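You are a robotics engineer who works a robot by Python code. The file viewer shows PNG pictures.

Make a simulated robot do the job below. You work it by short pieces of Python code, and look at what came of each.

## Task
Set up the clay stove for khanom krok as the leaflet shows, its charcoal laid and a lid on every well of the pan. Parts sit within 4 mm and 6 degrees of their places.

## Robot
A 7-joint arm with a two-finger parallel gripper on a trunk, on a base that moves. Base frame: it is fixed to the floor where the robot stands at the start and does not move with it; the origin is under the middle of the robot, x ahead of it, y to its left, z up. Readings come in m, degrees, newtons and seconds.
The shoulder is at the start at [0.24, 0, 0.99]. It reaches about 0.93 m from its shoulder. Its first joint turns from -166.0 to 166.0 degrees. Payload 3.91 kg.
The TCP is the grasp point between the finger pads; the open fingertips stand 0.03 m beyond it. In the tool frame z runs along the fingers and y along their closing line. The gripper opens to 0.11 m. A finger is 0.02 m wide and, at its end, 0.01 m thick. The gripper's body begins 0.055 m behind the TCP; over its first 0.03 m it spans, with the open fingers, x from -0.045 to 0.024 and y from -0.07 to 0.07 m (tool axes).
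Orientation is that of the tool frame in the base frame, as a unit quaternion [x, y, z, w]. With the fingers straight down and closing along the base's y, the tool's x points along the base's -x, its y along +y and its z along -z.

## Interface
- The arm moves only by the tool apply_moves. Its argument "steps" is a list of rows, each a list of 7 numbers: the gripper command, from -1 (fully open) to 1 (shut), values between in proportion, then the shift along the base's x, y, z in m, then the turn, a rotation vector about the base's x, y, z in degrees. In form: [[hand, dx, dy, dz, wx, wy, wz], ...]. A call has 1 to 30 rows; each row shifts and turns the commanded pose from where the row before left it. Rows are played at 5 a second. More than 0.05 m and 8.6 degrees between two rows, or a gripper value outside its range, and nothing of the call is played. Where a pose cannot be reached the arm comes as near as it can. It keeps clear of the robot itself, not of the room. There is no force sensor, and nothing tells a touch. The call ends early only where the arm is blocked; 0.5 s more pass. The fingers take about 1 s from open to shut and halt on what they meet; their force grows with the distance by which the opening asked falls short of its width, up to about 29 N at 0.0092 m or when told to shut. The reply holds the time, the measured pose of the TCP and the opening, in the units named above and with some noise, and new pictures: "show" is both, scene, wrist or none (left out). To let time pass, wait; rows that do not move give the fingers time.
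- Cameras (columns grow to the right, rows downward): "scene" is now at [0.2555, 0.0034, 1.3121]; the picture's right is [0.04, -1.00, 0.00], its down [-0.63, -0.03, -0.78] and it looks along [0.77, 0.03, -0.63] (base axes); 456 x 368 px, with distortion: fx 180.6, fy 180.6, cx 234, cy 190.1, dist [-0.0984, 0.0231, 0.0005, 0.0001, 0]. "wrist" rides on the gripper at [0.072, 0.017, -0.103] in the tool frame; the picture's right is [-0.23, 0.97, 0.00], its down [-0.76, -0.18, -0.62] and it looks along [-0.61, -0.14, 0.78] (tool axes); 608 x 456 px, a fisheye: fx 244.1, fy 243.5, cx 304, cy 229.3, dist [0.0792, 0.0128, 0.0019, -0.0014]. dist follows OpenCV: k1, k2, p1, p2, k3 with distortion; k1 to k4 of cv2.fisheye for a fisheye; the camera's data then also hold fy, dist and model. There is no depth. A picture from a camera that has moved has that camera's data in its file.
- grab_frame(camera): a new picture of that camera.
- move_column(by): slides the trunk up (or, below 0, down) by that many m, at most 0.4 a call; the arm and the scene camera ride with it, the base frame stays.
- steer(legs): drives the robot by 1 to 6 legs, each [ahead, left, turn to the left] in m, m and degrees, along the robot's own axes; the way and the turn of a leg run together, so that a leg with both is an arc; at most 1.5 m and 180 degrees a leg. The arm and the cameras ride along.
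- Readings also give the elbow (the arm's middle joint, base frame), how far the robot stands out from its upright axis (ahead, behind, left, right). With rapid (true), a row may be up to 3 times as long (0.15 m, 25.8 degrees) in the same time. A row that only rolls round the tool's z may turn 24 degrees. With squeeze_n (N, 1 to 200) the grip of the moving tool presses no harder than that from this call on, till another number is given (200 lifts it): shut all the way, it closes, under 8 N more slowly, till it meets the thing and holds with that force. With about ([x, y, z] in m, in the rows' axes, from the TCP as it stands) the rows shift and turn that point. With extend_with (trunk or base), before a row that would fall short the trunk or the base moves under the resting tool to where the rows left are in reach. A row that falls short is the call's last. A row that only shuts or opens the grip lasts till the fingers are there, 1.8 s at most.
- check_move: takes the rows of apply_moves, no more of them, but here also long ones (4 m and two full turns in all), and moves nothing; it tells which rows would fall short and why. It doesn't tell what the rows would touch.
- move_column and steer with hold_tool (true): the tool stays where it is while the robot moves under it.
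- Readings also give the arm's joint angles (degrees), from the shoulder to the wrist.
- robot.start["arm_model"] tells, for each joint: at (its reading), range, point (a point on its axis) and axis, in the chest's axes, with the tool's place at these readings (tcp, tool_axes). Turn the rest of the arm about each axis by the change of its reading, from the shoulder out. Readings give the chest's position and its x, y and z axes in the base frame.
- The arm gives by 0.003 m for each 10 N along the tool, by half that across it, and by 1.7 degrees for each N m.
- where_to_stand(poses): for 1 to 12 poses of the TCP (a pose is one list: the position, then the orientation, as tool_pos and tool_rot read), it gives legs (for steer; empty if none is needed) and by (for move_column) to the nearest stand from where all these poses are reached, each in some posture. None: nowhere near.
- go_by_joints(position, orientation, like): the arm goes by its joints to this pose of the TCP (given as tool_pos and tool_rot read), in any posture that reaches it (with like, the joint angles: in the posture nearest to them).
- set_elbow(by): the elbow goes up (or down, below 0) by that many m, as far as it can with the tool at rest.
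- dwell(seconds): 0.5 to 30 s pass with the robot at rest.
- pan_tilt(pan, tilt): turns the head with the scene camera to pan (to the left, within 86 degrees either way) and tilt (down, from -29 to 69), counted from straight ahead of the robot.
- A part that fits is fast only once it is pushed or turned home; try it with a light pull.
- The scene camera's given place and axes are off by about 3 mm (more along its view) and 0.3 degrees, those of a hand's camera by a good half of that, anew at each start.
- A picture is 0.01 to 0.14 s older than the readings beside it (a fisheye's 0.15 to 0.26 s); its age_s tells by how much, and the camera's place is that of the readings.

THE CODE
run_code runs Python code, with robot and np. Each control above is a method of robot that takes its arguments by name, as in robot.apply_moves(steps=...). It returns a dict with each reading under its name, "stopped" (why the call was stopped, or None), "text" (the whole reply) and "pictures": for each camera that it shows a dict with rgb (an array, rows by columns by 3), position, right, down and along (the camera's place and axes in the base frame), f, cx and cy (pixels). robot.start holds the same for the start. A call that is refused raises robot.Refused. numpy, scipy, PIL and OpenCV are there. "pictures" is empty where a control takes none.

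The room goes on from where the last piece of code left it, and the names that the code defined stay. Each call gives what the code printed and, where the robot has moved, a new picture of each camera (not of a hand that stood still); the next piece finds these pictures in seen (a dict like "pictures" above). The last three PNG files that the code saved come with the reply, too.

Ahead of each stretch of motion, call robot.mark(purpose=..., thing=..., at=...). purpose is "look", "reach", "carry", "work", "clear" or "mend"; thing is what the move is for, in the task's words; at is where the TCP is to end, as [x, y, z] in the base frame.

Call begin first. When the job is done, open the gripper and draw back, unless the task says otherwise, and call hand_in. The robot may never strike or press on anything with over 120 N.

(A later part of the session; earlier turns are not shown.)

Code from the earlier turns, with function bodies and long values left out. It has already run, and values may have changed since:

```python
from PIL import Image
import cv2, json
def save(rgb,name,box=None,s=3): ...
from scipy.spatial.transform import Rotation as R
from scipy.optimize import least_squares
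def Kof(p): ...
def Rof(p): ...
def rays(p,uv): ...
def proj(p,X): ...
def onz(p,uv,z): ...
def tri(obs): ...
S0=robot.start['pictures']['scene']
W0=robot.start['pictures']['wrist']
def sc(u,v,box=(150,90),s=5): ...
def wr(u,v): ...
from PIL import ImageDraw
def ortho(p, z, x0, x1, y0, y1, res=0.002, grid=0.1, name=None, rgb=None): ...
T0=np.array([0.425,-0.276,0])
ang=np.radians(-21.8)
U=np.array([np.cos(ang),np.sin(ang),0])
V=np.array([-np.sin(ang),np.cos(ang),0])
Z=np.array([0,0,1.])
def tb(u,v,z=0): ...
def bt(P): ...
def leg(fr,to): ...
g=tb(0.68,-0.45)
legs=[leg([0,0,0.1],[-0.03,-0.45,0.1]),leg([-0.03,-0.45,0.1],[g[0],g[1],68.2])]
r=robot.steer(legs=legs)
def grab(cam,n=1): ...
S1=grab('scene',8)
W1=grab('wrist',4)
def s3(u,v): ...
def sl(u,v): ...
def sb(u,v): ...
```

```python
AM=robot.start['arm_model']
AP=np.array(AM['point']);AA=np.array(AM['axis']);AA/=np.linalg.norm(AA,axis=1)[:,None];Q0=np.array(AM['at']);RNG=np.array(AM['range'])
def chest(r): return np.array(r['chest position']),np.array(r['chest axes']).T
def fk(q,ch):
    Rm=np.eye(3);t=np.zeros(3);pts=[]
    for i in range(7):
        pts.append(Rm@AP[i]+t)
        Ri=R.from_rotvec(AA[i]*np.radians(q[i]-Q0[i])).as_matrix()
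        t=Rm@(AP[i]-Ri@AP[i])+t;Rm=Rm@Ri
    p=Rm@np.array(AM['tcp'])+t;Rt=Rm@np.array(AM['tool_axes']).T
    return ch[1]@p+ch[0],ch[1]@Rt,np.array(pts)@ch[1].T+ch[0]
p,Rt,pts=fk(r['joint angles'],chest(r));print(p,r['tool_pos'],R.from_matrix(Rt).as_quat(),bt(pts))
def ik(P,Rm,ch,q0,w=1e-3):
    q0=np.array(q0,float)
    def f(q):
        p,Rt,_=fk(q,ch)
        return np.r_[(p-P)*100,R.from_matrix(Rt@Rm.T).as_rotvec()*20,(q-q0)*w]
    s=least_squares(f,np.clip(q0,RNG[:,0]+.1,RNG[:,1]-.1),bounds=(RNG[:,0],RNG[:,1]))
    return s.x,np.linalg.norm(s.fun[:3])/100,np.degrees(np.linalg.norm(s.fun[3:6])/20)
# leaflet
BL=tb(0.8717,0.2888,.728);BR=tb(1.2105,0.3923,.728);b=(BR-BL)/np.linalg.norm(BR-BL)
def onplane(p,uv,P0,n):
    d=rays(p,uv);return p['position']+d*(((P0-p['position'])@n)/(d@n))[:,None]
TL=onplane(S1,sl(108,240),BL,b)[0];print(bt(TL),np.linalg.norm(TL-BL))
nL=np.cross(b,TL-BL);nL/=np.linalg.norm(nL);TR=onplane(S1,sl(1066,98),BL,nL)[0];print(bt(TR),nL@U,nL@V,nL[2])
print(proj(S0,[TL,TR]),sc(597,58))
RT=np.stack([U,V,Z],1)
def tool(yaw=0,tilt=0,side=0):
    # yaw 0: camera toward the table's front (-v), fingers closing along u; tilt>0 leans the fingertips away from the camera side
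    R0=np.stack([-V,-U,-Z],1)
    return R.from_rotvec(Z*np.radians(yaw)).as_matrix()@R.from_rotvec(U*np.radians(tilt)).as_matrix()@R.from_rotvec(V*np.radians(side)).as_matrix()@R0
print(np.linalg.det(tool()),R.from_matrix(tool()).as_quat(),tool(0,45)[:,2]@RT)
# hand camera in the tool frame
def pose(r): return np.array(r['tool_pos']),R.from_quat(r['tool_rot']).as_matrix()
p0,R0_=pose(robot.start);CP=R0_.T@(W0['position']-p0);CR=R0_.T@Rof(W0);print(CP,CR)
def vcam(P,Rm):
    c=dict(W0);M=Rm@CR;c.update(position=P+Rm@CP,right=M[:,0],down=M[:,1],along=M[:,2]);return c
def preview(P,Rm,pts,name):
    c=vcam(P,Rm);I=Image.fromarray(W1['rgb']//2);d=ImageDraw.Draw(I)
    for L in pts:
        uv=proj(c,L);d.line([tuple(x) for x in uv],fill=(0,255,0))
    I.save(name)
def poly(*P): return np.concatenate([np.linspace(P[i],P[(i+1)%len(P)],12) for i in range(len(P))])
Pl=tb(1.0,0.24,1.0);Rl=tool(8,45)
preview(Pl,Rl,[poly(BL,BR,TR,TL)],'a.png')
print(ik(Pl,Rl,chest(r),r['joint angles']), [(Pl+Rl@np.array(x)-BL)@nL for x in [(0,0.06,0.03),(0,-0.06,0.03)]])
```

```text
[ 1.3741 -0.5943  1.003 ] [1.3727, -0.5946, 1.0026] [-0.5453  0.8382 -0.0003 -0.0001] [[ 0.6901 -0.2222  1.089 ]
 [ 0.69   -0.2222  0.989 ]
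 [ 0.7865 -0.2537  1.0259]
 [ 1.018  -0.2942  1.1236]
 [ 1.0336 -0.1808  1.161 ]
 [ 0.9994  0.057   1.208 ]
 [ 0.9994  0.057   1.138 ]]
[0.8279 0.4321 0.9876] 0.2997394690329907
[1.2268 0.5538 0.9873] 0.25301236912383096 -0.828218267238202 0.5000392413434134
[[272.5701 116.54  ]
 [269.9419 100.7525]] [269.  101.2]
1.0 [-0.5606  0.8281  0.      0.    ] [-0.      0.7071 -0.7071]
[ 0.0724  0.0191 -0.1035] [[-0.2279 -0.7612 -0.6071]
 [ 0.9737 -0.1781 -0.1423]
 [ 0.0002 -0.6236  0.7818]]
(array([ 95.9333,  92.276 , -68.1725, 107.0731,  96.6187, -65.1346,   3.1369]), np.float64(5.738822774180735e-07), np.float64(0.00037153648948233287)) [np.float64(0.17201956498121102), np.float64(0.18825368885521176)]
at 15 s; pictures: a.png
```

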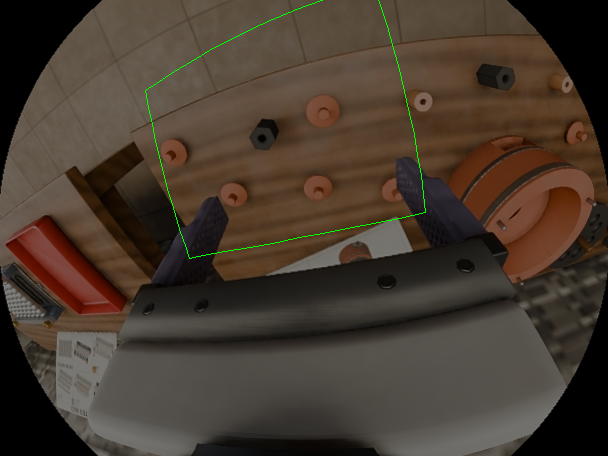

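```python
BR=BL+(TR-TL)
Pl=tb(1.02,0.30,0.975);Rl=tool(10,46)
preview(Pl,Rl,[poly(BL,BR,TR,TL)],'a.png')
print(ik(Pl,Rl,chest(r),r['joint angles']), [(Pl+Rl@np.array(x)-BL)@nL for x in [(0,0.06,0.03),(0,-0.06,0.03),(-.045,.07,-.055)]])
from scipy.spatial.transform import Slerp
class St: pass
st=St();st.r=r;st.P,st.R=pose(r);st.g=-1.0
def gw(w): return float(np.clip(1-2*w/0.11,-1,1))
def plan(wps,P=None,Rm=None,g=None):
    # wps: (P,R,grip,step[,deg]); None keeps the value
    P=st.P if P is None else P;Rm=st.R if Rm is None else Rm;g=st.g if g is None else g
    rows=[]
    for w in wps:
        P1=P if w[0] is None else np.array(w[0],float);R1=Rm if w[1] is None else w[1];g1=g if w[2] is None else w[2]
        step=w[3] if len(w)>3 else 0.045;dg=w[4] if len(w)>4 else 8.0
        rv=np.degrees(R.from_matrix(R1@Rm.T).as_rotvec())
        n=max(1,int(np.ceil(np.linalg.norm(P1-P)/step-1e-9)),int(np.ceil(np.linalg.norm(rv)/dg-1e-9)))
        for i in range(n): rows.append([float(g+(g1-g)*(i+1)/n)]+[float(x) for x in (P1-P)/n]+[float(x) for x in rv/n])
        P,Rm,g=P1,R1,g1
    return rows,P,Rm,g
rows,_,_,_=plan([(Pl,Rl,None)]);print(len(rows),robot.check_move(steps=rows)['text'])
```

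```text
(array([ 87.9752,  91.0357, -72.0582,  96.0676,  95.8031, -61.7831,  -3.693 ]), np.float64(7.992443419332422e-07), np.float64(0.0003263387974449275)) [np.float64(0.11646398507757948), np.float64(0.12910597906615054), np.float64(0.18680983648756955)]
6 every row is in reach
at 15 s; pictures: scene, wrist, a.png
```

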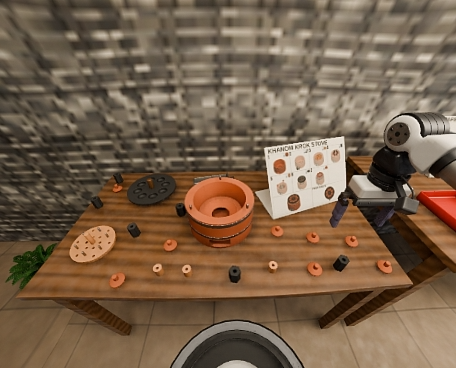

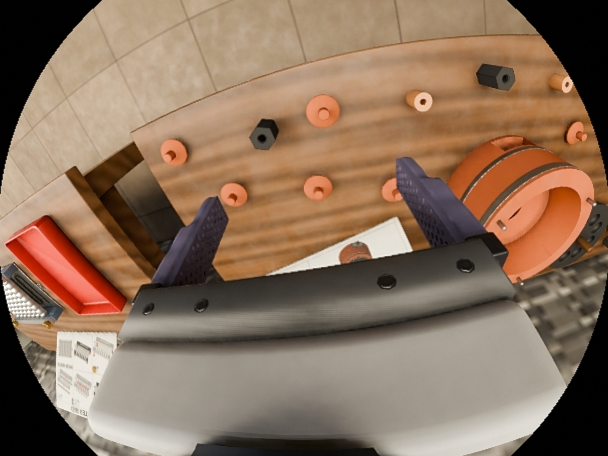

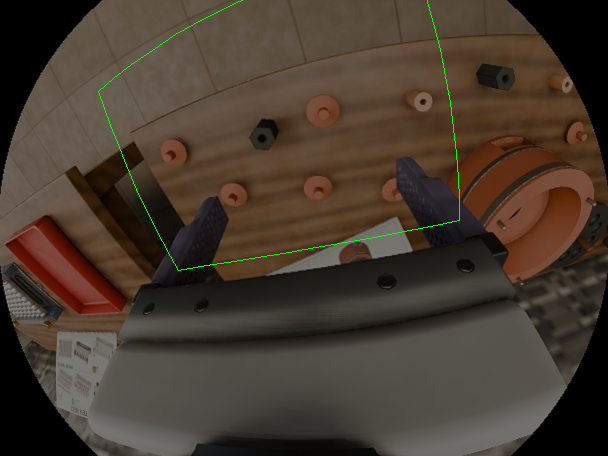

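```python
def go(wps,show=None,check=True,**kw):
    rows,P,Rm,g=plan(wps)
    out=None
    if check and len(rows)<=30:
        t=robot.check_move(steps=rows)['text']
        if 'every row is in reach' not in t: print('CHECK:',t); raise Exception('reach')
    for i in range(0,len(rows),30):
        out=robot.apply_moves(steps=rows[i:i+30],**kw)
        st.r=out
        if out['stopped'] or any(k in out for k in ('cut short','fell short')):
            print('STOPPED',out['text']);st.P,st.R=pose(out);raise Exception('stopped')
    st.P,st.R,st.g=P,Rm,g
    p,Rr=pose(out)
    print('t',out['clock'],'tcp',bt(p),'err mm',np.round((p-P)@RT*1000,1),'deg',np.round(np.degrees(R.from_matrix(Rr@Rm.T).as_rotvec())@RT,2),'grip',out['grip_width'],'q',out['joint angles'],'elbow',bt(out['elbow']),'chest z',out['chest position'][2])
    extra=[k for k in out if k not in robot.start]
    if extra: print({k:out[k] for k in extra})
    return out
Pl=tb(1.05,0.29,0.985);Rl=tool(10,47)
robot.mark(purpose="look",thing="the leaflet",at=list(Pl))
r=go([(Pl,Rl,None)])
W2=grab('wrist',6);S2=grab('scene',3)
def rect(p,O,ex,ey,w,h,res,name):
    X,Y=np.meshgrid(np.arange(0,w,res),np.arange(0,h,res));P=O+X.reshape(-1,1)*ex+Y.reshape(-1,1)*ey
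    uv=proj(p,P).astype(np.float32);im=cv2.remap(p['rgb'],uv[:,0].reshape(X.shape),uv[:,1].reshape(X.shape),cv2.INTER_LANCZOS4)
    Image.fromarray(im).save(name)
ey=(BL-TL)/np.linalg.norm(BL-TL)
rect(W2,TL-.01*b-.01*ey,b,ey,.44,.32,.0003,'a.png')
```

```text
t 17.1 tcp [1.0501 0.2905 0.9878] err mm [0.1 0.5 2.8] deg [-0.29  0.12 -0.06] grip 0.11 q [88.4, 89.7, -69.0, 92.0, 97.4, -64.7, -8.6] elbow [ 1.0506 -0.1949  1.0022] chest z 0.9865
{"joints allow a turn about the tool's z of": [190.0, -160.0]}
at 17 s; pictures: scene, wrist, a.png
```

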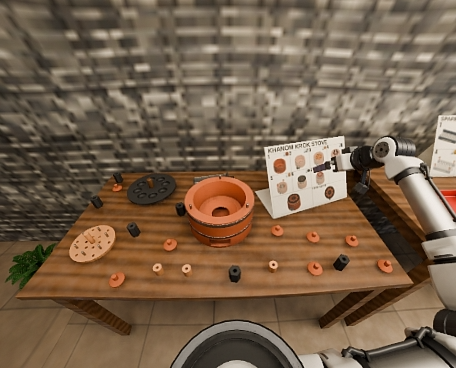

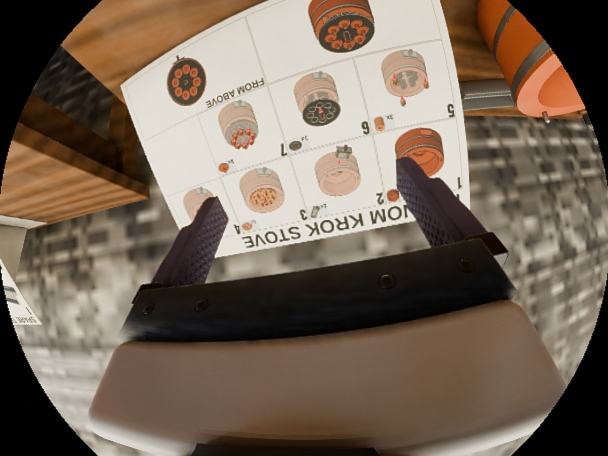

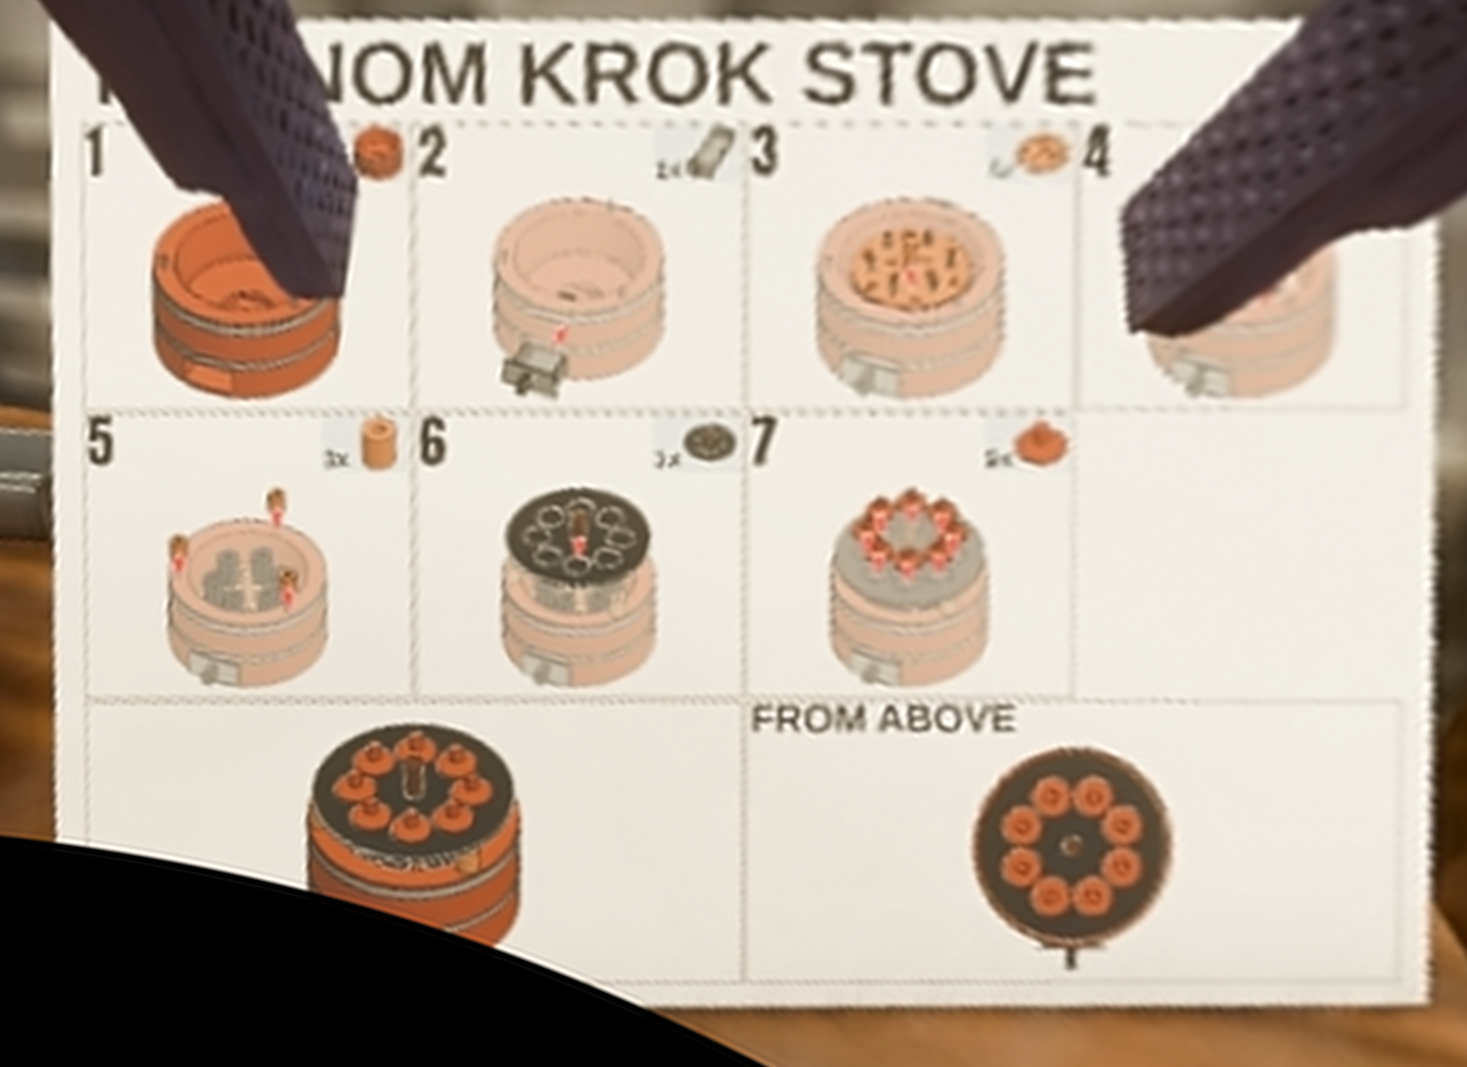

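```python
O=TL-.01*b-.01*ey
rect(W2,O+.125*b+.035*ey,b,ey,.2,.09,.00013,'a.png')
rect(W2,O+.025*b+.122*ey,b,ey,.2,.09,.00013,'b.png')
rect(W2,O+.075*b+.208*ey,b,ey,.3,.09,.0002,'c.png')
```

```text
at 17 s; pictures: a.png, b.png, c.png
```

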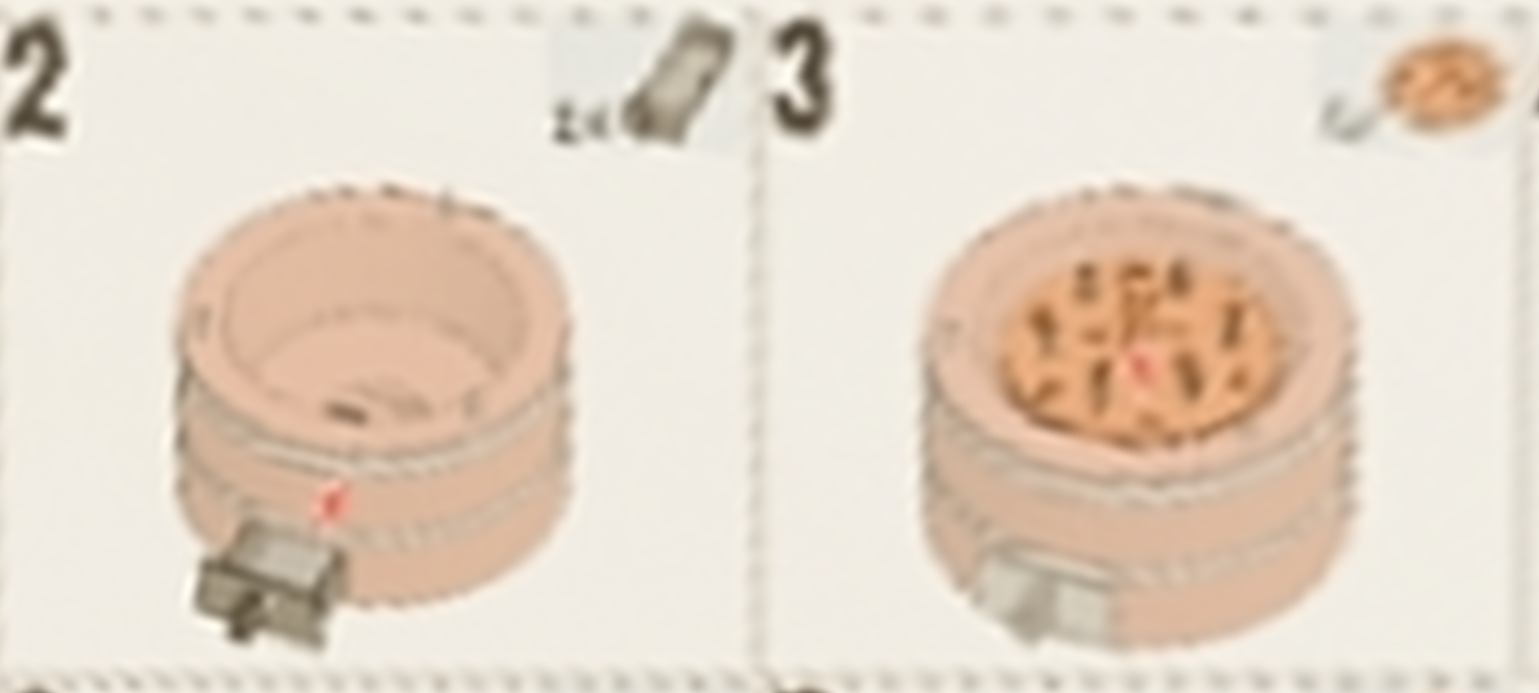

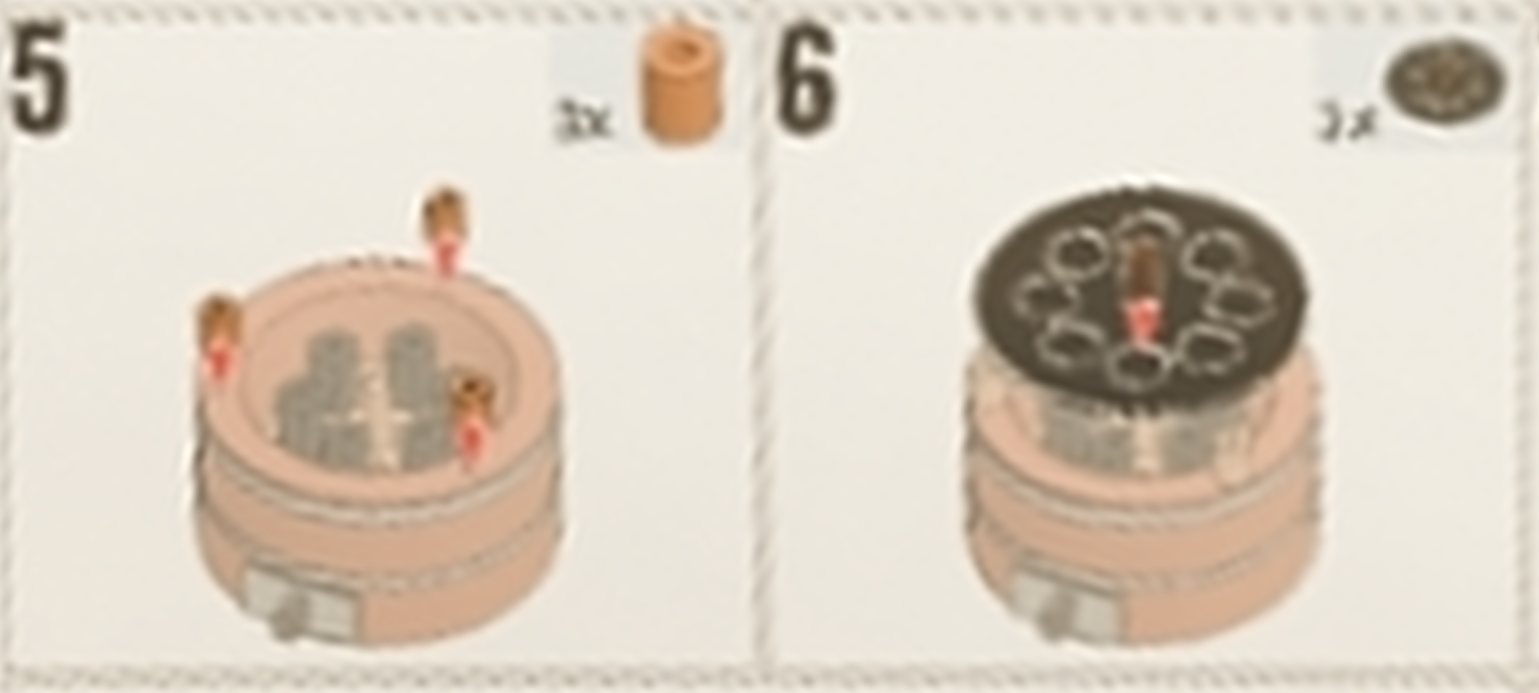

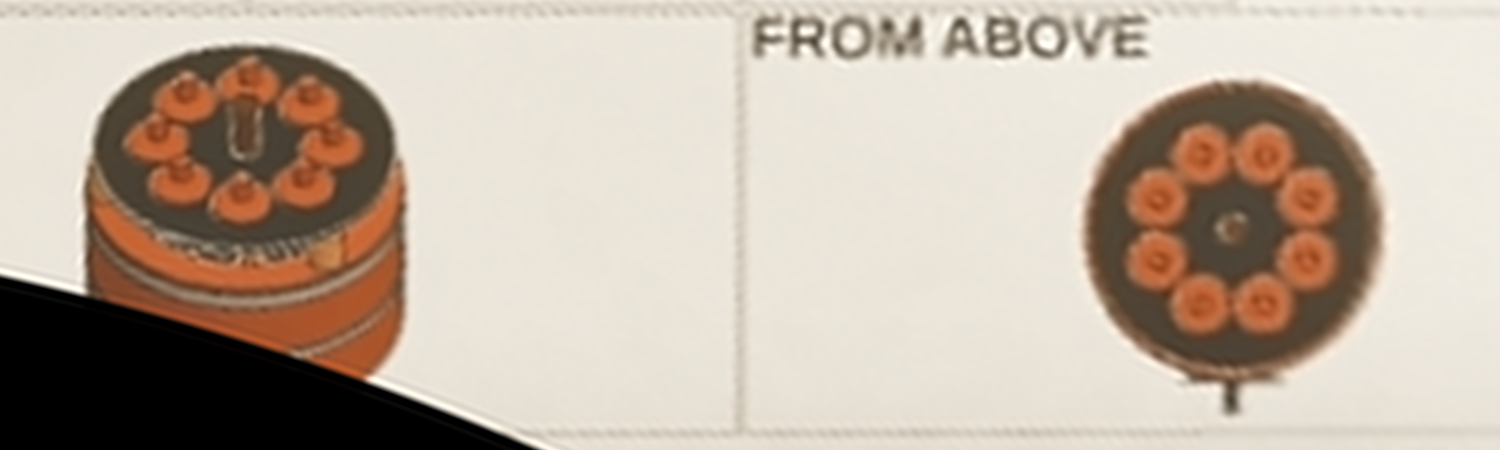

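```python
c4=O+.376*b+.078*ey
Rl=tool(14,50);Pl=c4-Rl@np.array([0.012,0.003,0.072])
print(bt(Pl),[(Pl+Rl@np.array(x)-BL)@nL for x in [(-.01,0.065,0.03),(-.01,-0.065,0.03),(.01,0.065,0.03),(.01,-0.065,0.03),(.09,0,-.09)]])
robot.mark(purpose="look",thing="step 4 of the leaflet",at=list(Pl))
r=go([(Pl,Rl,None,0.035)])
W3=grab('wrist',8)
rect(W3,O+.32*b+.03*ey,b,ey,.11,.10,.0001,'a.png')
```

```text
[1.2023 0.4612 0.9842] [np.float64(0.03472352932949909), np.float64(0.04059077867528547), np.float64(0.0381804708524314), np.float64(0.04404772019821772), np.float64(0.17301155194788764)]
CHECK: would fall short: row 6, 7 (row 6: the arm is stretched; short by 0.021 m and 0.0 degrees; no clear posture reaches the last pose from here; it does with the base 0.071 m ahead and -0.071 to the left and the trunk moved by 0.15; with extend_with the robot looks for a place from which the rows are in reach)
Traceback (most recent call last):
  File "code13", line 6, in <module>
    r=go([(Pl,Rl,None,0.035)])
  File "code11", line 7, in go
    if 'every row is in reach' not in t: print('CHECK:',t); raise Exception('reach')
                                                            ^^^^^^^^^^^^^^^^^^^^^^^^
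Exception: reach
at 17 s; pictures: scene, wrist
```

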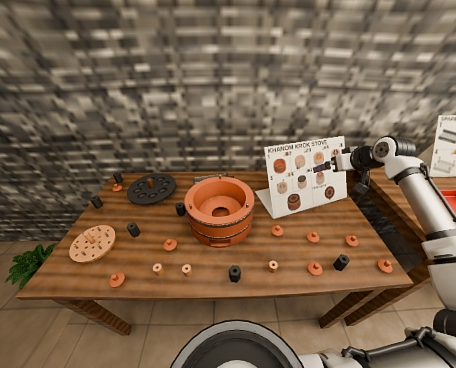

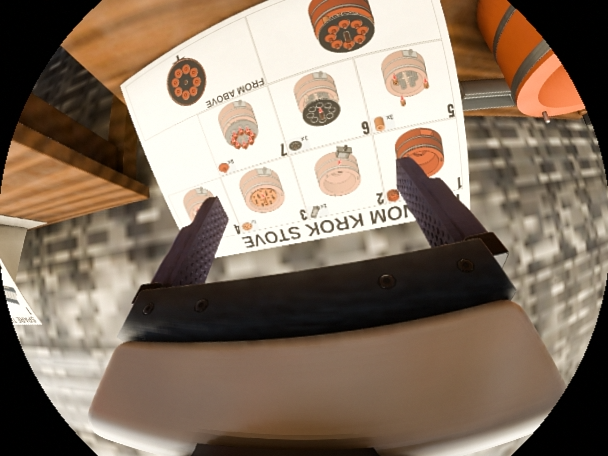

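```python
for yaw,tilt,d in [(0,55,.078),(-5,56,.082),(-10,58,.088)]:
    Rl=tool(yaw,tilt);Pl=c4-Rl@np.array([0.012,0.003,d])
    rows,_,_,_=plan([(Pl,Rl,None,0.035)])
    t=robot.check_move(steps=rows)['text']
    print(bt(Pl),np.round([(Pl+Rl@np.array(x)-BL)@nL for x in [(-.01,0.065,0.03),(-.01,-0.065,0.03),(.01,0.065,0.03),(.01,-0.065,0.03)]],3),t)
    if 'every row' in t: break
robot.mark(purpose="look",thing="step 4 of the leaflet",at=list(Pl))
r=go([(Pl,Rl,None,0.035)])
W3=grab('wrist',8)
rect(W3,O+.32*b+.03*ey,b,ey,.11,.10,.0001,'a.png')
```

```text
[1.1909 0.4495 0.9833] [0.029 0.062 0.031 0.063] every row is in reach
t 19.0 tcp [1.1904 0.4501 0.9844] err mm [-0.5  0.5  1.1] deg [ 0.08 -0.15  0.22] grip 0.11 q [51.1, 95.3, -64.5, 18.4, 101.8, -59.0, -42.6] elbow [0.9551 0.0166 1.0322] chest z 0.9861
{"joints allow a turn about the tool's z of": [220.0, -130.0]}
at 19 s; pictures: scene, wrist, a.png
```

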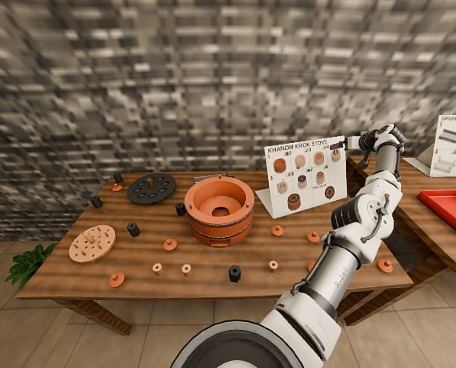

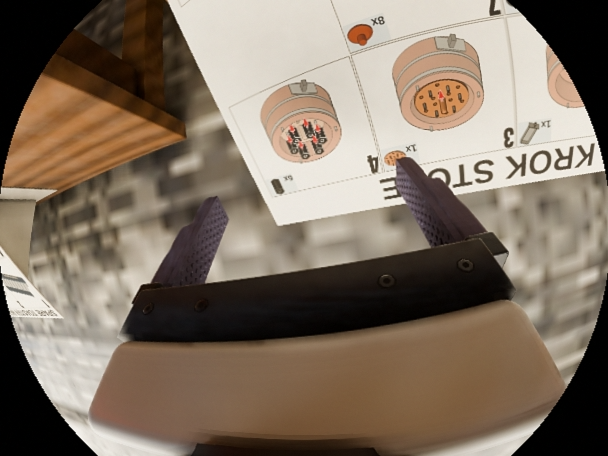

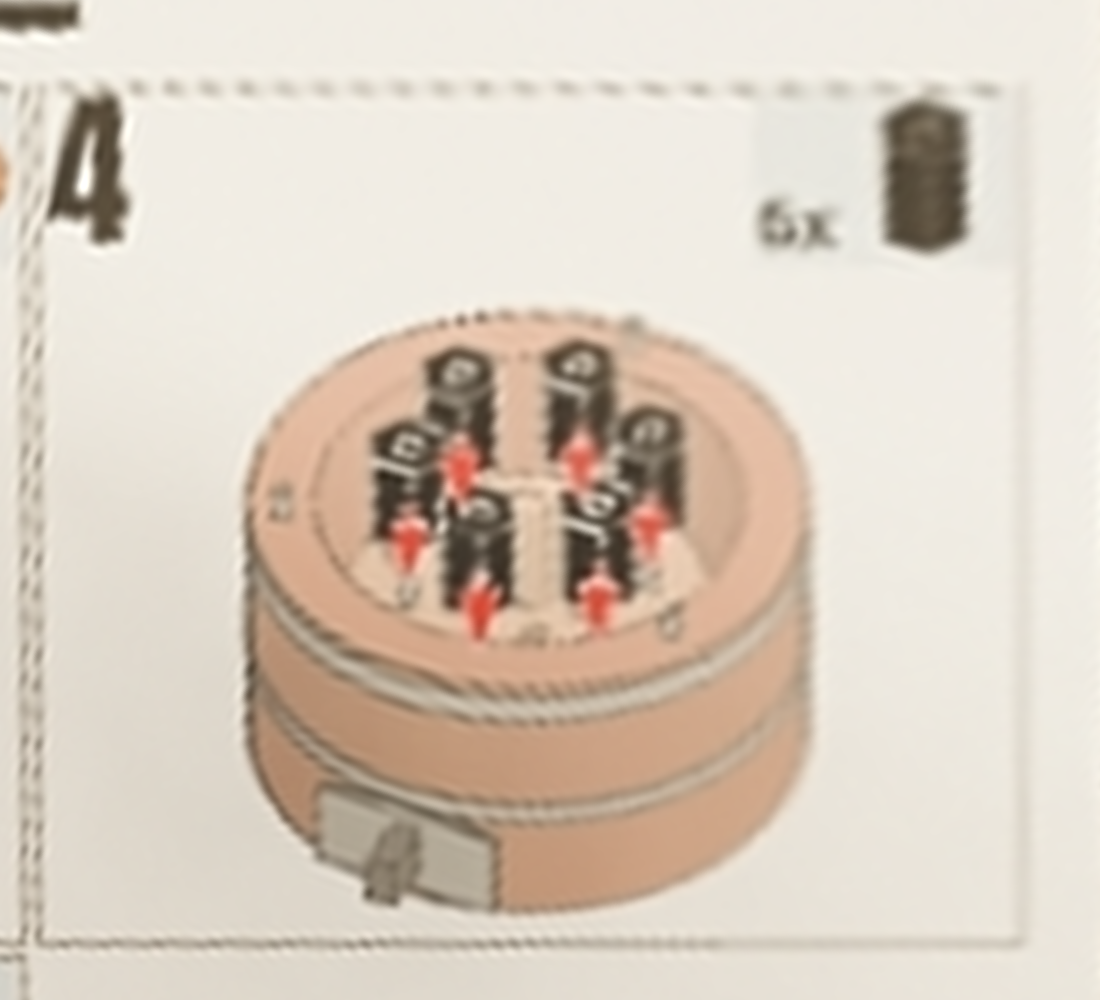

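```python
rect(W3,O+.232*b+.05*ey,b,ey,.08,.08,.00007,'a.png')
rect(W3,O+.352*b+.06*ey,b,ey,.042,.038,.00004,'b.png')
rect(W3,O+.18*b+.03*ey,b,ey,.15,.035,.0001,'c.png')
```

```text
at 19 s; pictures: a.png, b.png, c.png
```

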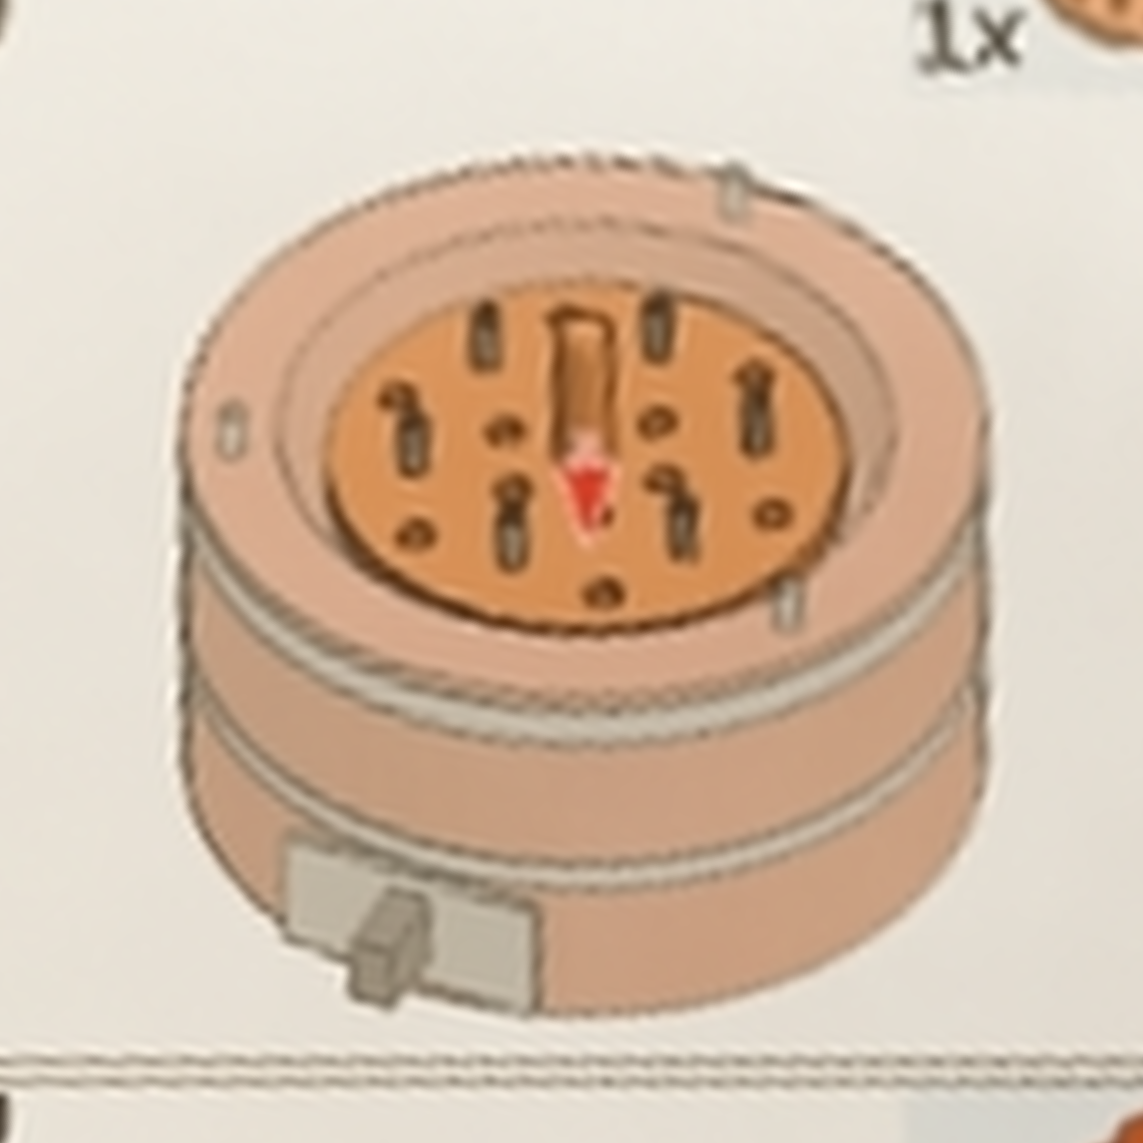

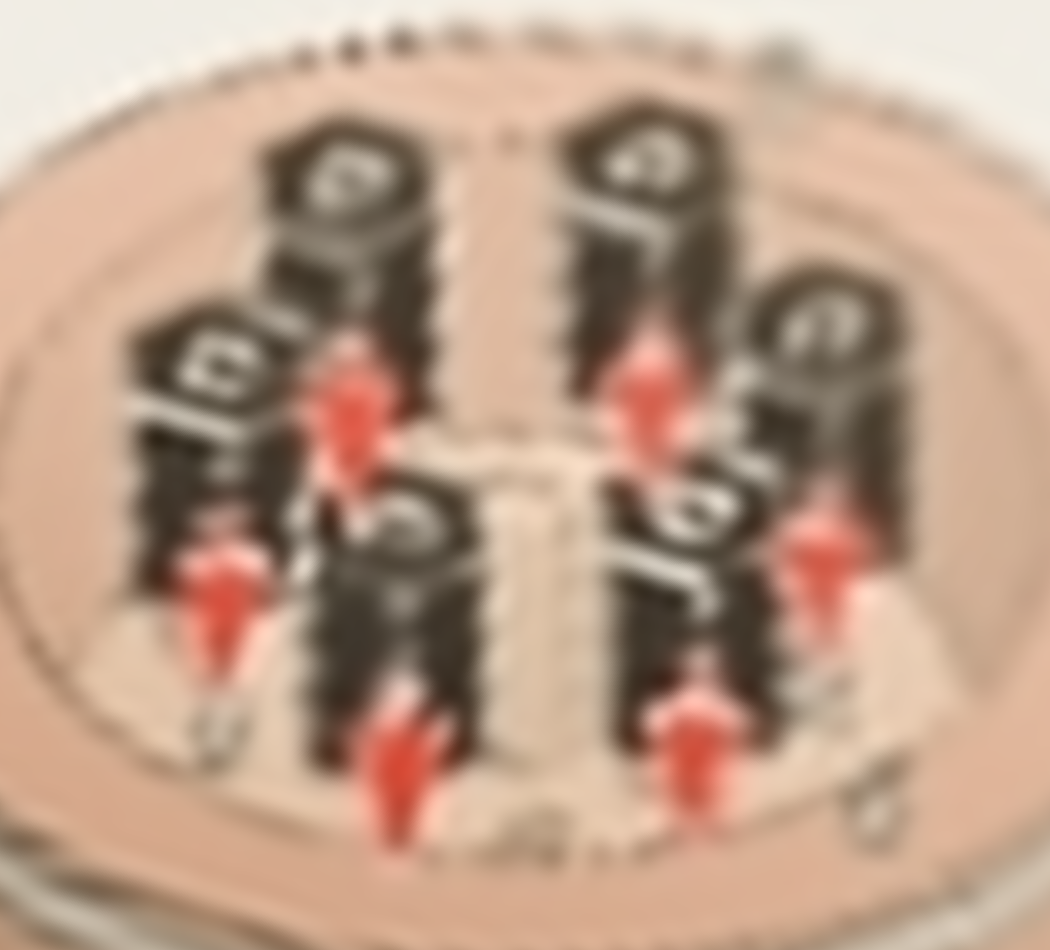

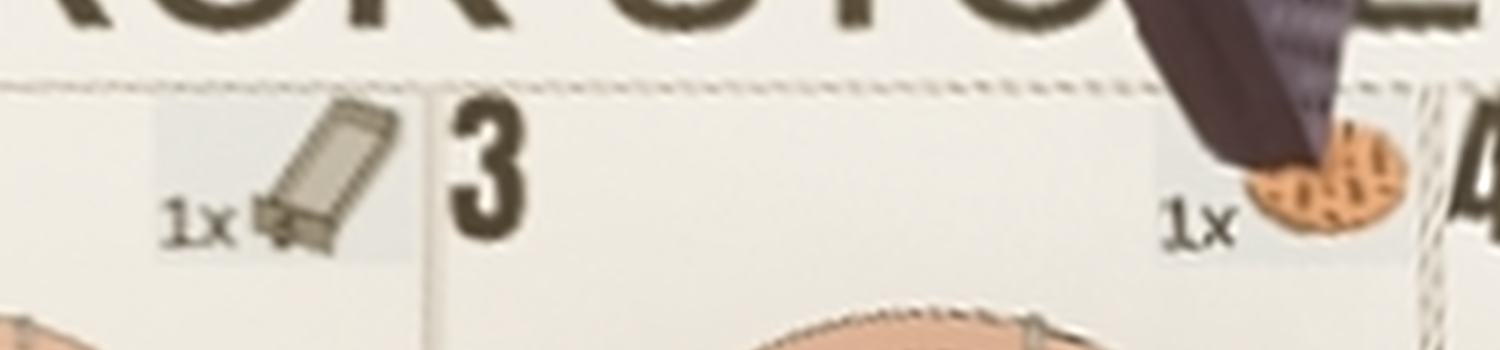

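```python
def q4(Rm): return list(R.from_matrix(Rm).as_quat())
def stand(poses):
    o=robot.where_to_stand(poses=[list(P)+q4(Rm) for P,Rm in poses])
    x,y,h=st.r['robot x, y, heading']
    if o.get('legs') is None: return o['text']
    for a,l,t in o['legs']:
        hh=np.radians(h+t/2);k=1 if abs(t)<1e-6 else np.sin(np.radians(t/2))/np.radians(t/2)
        x+=k*(a*np.cos(hh)-l*np.sin(hh));y+=k*(a*np.sin(hh)+l*np.cos(hh));h+=t
    return bt([x,y,0])[:2],round(h-68.2,1),o['by'],o['legs']
for v in (0.55,0.6,0.65,0.7,0.75,0.8):
    print(v,stand([(tb(0.65,v,0.78),tool())]))
print(stand([(tb(0.08,0.59,0.78),tool()),(tb(0.653,0.4,0.9),tool())]))
print('lids',bt(onz(S1,[s3(*x) for x in [(349,555),(509,725),(343,829),(833,682),(942,702),(1060,713),(949,794),(1161,789)]],0.75)))
print('coal',bt(onz(S1,[s3(*x) for x in [(348,524),(284,595),(539,617),(396,677),(703,809),(1032,775)]],0.771)))
print('rests',bt(onz(S1,[s3(*x) for x in [(471,801),(559,803),(820,793)]],0.756)))
print('drawer',bt(onz(S0,[sc(*x,(222,145),24) for x in [(215,760),(490,785)]],0.728)),bt(onz(S0,[sc(*x,(222,145),24) for x in [(345,255),(665,295)]],0.762)))
save(W2['rgb'],'a.png',(450,60,550,140),10)
```

```text
0.55 (array([ 0.6864, -0.2358]), -2.2, 0.0, [[0.225, 0.0, 0.0]])
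0.6 (array([ 0.6893, -0.1609]), -2.2, 0.0, [[0.3, 0.0, 0.0]])
0.65 (array([ 0.6893, -0.1609]), -2.2, 0.0, [[0.3, 0.0, 0.0]])
0.7 (array([ 0.6143, -0.158 ]), -2.2, 0.0, [[0.3, 0.075, 0.0]])
0.75 (array([ 0.6143, -0.158 ]), -2.2, 0.0, [[0.3, 0.075, 0.0]])
0.8 legs: None
by: None
(array([ 0.3895, -0.1494]), -2.2, 0.0, [[0.3, 0.3, 0.0]])
lids [[0.0972 0.527  0.75  ]
 [0.4657 0.1768 0.75  ]
 [0.3129 0.0457 0.75  ]
 [0.8746 0.2295 0.75  ]
 [1.0082 0.1903 0.75  ]
 [1.1572 0.1636 0.75  ]
 [0.9716 0.0672 0.75  ]
 [1.2246 0.0532 0.75  ]]
coal [[0.0727 0.5922 0.771 ]
 [0.0581 0.4017 0.771 ]
 [0.4757 0.3426 0.771 ]
 [0.3075 0.237  0.771 ]
 [0.6986 0.0545 0.771 ]
 [1.0635 0.0718 0.771 ]]
rests [[0.4478 0.0753 0.756 ]
 [0.5447 0.0723 0.756 ]
 [0.8264 0.0743 0.756 ]]
drawer [[0.4992 0.558  0.728 ]
 [0.5162 0.495  0.728 ]] [[0.6816 0.6045 0.762 ]
 [0.6959 0.5196 0.762 ]]
at 19 s; pictures: scene, wrist, a.png
```

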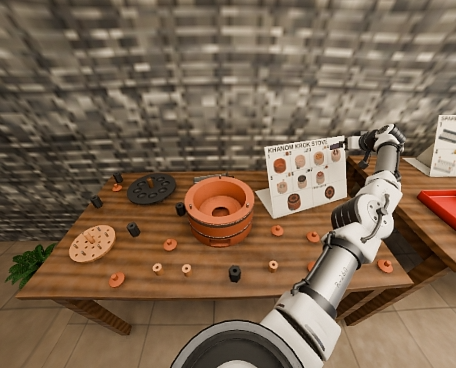

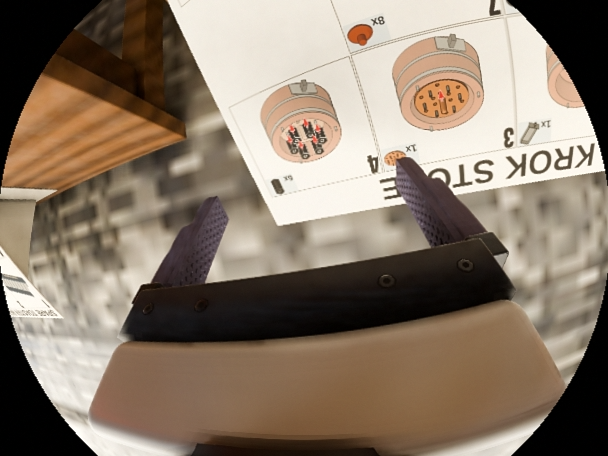

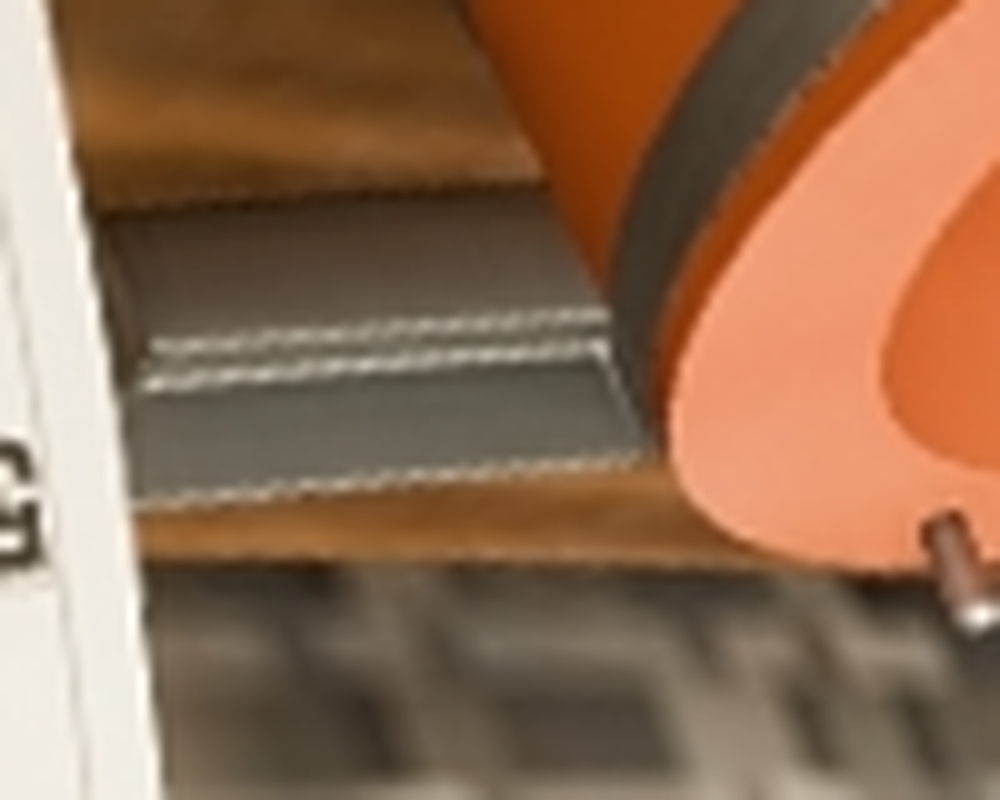

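```python
for i in range(4):
    o=robot.grab_frame(camera='wrist');print({k:v for k,v in o.items() if k not in('pictures',)}, o['pictures']['wrist']['position'],o['pictures']['wrist']['along'])
p3,R3=pose(st.r);print(R3.T@(W3['position']-p3),R3.T@Rof(W3))
print(st.R.T@(W3['position']-st.P))
def top(p,z,u0,u1,v0,v1,res=0.0002,grid=0.01,name=None,gain=1.0):
    # table frame: right=+u, up=+v
    us=np.arange(u0,u1,res);vs=np.arange(v1,v0,-res);A,B=np.meshgrid(us,vs)
    P=T0+A.reshape(-1,1)*U+B.reshape(-1,1)*V+z*Z
    uv=proj(p,P).astype(np.float32)
    im=cv2.remap(p['rgb'],uv[:,0].reshape(A.shape),uv[:,1].reshape(A.shape),cv2.INTER_CUBIC)
    if gain!=1: im=(255*(im/255.)**(1/gain)).astype(np.uint8)
    I=Image.fromarray(im);d=ImageDraw.Draw(I)
    if grid:
        for u in np.arange(np.ceil(u0/grid)*grid,u1,grid):
            x=(u-u0)/res;d.line([(x,0),(x,8)],fill=(0,255,255));d.text((x+2,8),'%.3f'%u,fill=(0,255,255))
            for v in np.arange(np.ceil(v0/grid)*grid,v1,grid):
                y=(v1-v)/res;d.line([(x-2,y),(x+2,y)],fill=(0,255,255));d.line([(x,y-2),(x,y+2)],fill=(0,255,255))
        for v in np.arange(np.ceil(v0/grid)*grid,v1,grid): d.text((2,(v1-v)/res),'%.3f'%v,fill=(0,255,255))
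    if name:I.save(name)
    return I
top(W1,0.771,0.64,0.76,0.0,0.11,.00015,name='a.png',gain=1.6)
def w6(u,v): return sc(u,v,(430,110),6)
for n,a,c in [('coal',s3(703,809),wr(1010,156)),('coal2',s3(1032,775),wr(524,275)),('rest',s3(820,793),wr(846,203)),('pinR',sb(776,445),w6(445,710)),('pinL',sb(205,458),w6(987,565)),('pinB',sb(503,165),w6(550,1043)),('slot bl',sb(398,858),w6(558,166)),('slot br',sb(603,858),w6(366,192)),('lid',s3(949,794),wr(647,228))]:
    X,e=tri([(S1,a),(W1,c)]);print(n,bt(X),e)
```

```text
{'stopped': None, 'text': 'taken', 'taken': ''} [ 1.635  -0.4109  0.9857] [0.494  0.868  0.0499]
{'stopped': None, 'text': 'taken', 'taken': ''} [ 1.635  -0.4109  0.9857] [0.494  0.868  0.0499]
{'stopped': None, 'text': 'taken', 'taken': ''} [ 1.635  -0.4109  0.9857] [0.494  0.868  0.0499]
{'stopped': None, 'text': 'taken', 'taken': ''} [ 1.635  -0.4109  0.9857] [0.494  0.868  0.0499]
[ 0.071   0.0173 -0.104 ] [[-0.2268 -0.7619 -0.6068]
 [ 0.9739 -0.1782 -0.1403]
 [-0.0013 -0.6227  0.7824]]
[ 0.0699  0.0173 -0.1042]
coal [0.6991 0.0519 0.7724] [array([0.2, 0.6]), array([0.6, 1.1])]
coal2 [1.0591 0.0669 0.7782] [array([0.3, 0.3]), array([0.7, 0.6])]
rest [0.8267 0.0739 0.7554] [array([0.1, 0.2]), array([0.2, 0.4])]
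pinR [0.7501 0.2329 0.8773] [array([ 0. , -0.1]), array([-0. , -0.1])]
pinL [0.5553 0.2321 0.8788] [array([ 0. , -0.1]), array([-0.1, -0.3])]
pinB [0.6527 0.4022 0.8771] [array([ 0. , -0.2]), array([-0. , -0.4])]
slot bl [0.6118 0.1686 0.7323] [array([-0., -0.]), array([-0. , -0.1])]
slot br [0.6872 0.1662 0.7331] [array([-0. , -0.2]), array([-0.1, -0.3])]
lid [0.9706 0.0643 0.753 ] [array([0.3, 0.4]), array([0.7, 0.8])]
at 19 s; pictures: a.png
```

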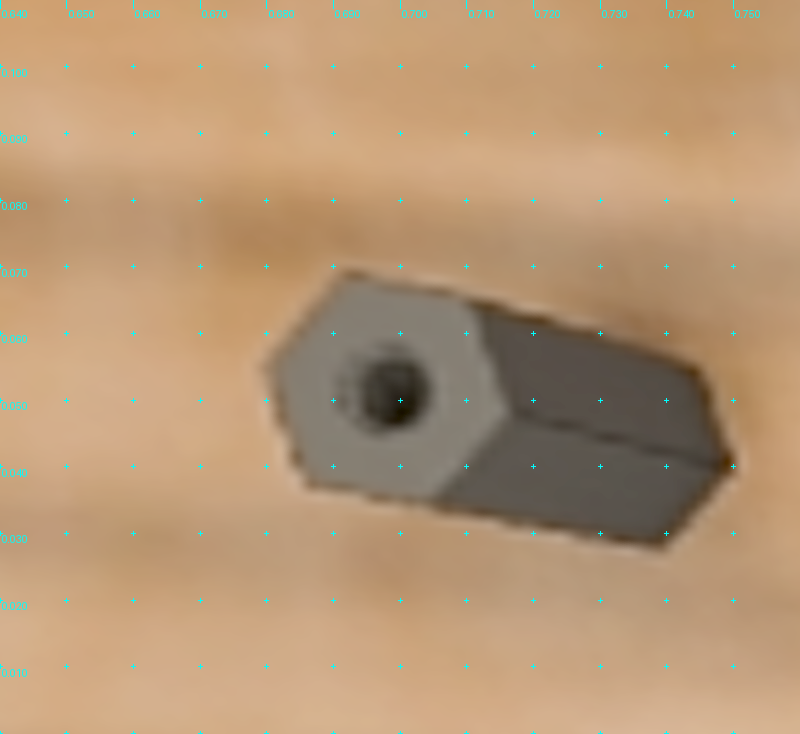

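```python
LOG=[]
def look(n=3,scene=False):
    w=grab('wrist',n);w['r']=st.r;w['cmd']=(st.P.copy(),st.R.copy());w.pop('all');LOG.append(w)
    p,Rr=pose(st.r);print('pic',len(LOG)-1,'cam in tool',Rr.T@(w['position']-p),'vs cmd',st.R.T@(w['position']-st.P))
    return w
for w,rr in ((W0,robot.start),(W1,None),(W2,None),(W3,st.r)):
    w.pop('all',None);LOG.append(w)
def smooth(pts,n=None):
    # corner-cutting through via points: list of (P,R,g) -> finer list along a Bezier curve
    Ps=np.array([st.P]+[p[0] for p in pts]);return Ps
def bez(ctrl,R1,g1=None,step=0.045,dg=8.0,rot=(0,1),P0=None,R0=None,g0=None,grip=(0,1)):
    # Bezier curve from the present pose through control points; the turn and the grip run over the given share of the way
    P0=st.P if P0 is None else P0;R0=st.R if R0 is None else R0;g0=st.g if g0 is None else g0
    R1=R0 if R1 is None else R1;g1=g0 if g1 is None else g1
    C=np.array([P0]+list(ctrl));t=np.linspace(0,1,400);B=np.repeat(C[None],len(t),0)
    while B.shape[1]>1: B=B[:,:-1]*(1-t)[:,None,None]+B[:,1:]*t[:,None,None]
    B=B[:,0];s=np.r_[0,np.cumsum(np.linalg.norm(np.diff(B,axis=0),axis=1))];L=s[-1]
    rv=R.from_matrix(R1@R0.T).as_rotvec()
    f=np.clip((s/L-rot[0])/(rot[1]-rot[0]),0,1);fg=np.clip((s/L-grip[0])/(grip[1]-grip[0]),0,1)
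    c=np.r_[0,np.cumsum(np.maximum(np.diff(s)/step,np.diff(f)*np.degrees(np.linalg.norm(rv))/dg))]
    n=int(np.ceil(c[-1]));out=[]
    for i in range(1,n+1):
        ci=c[-1]*i/n;P=np.array([np.interp(ci,c,B[:,k]) for k in range(3)])
        out.append((P,R.from_rotvec(rv*np.interp(ci,c,f)).as_matrix()@R0,g0+(g1-g0)*np.interp(ci,c,fg),0.0499,8.55))
    return out
Ph=tb(0.699,0.052,0.85)
robot.mark(purpose="reach",thing="the charcoal that blocks the ash drawer's way",at=list(tb(0.699,0.052,0.778)))
r=go(bez([tb(1.08,0.28,1.0),tb(0.75,0.05,0.95),Ph],tool(20),gw(0.06),rot=(0.05,0.9)))
w=look()
top(w,0.772,0.64,0.76,0.0,0.11,.00015,name='a.png',gain=1.6)
save(w['rgb'],'b.png',(150,0,500,300),3)
```

```text
t 23.5 tcp [0.6972 0.0521 0.8521] err mm [-1.8  0.1  2.1] deg [ 0.21 -0.09  0.18] grip 0.0599 q [75.4, 106.9, -80.3, 145.2, 107.3, -81.5, 47.6] elbow [ 1.0138 -0.1134  1.1009] chest z 0.9885
{"joints allow a turn about the tool's z of": [60.0, -220.0]}
pic 4 cam in tool [ 0.0722  0.0159 -0.1022] vs cmd [ 0.0719  0.0176 -0.104 ]
at 24 s; pictures: scene, wrist, a.png, b.png
```

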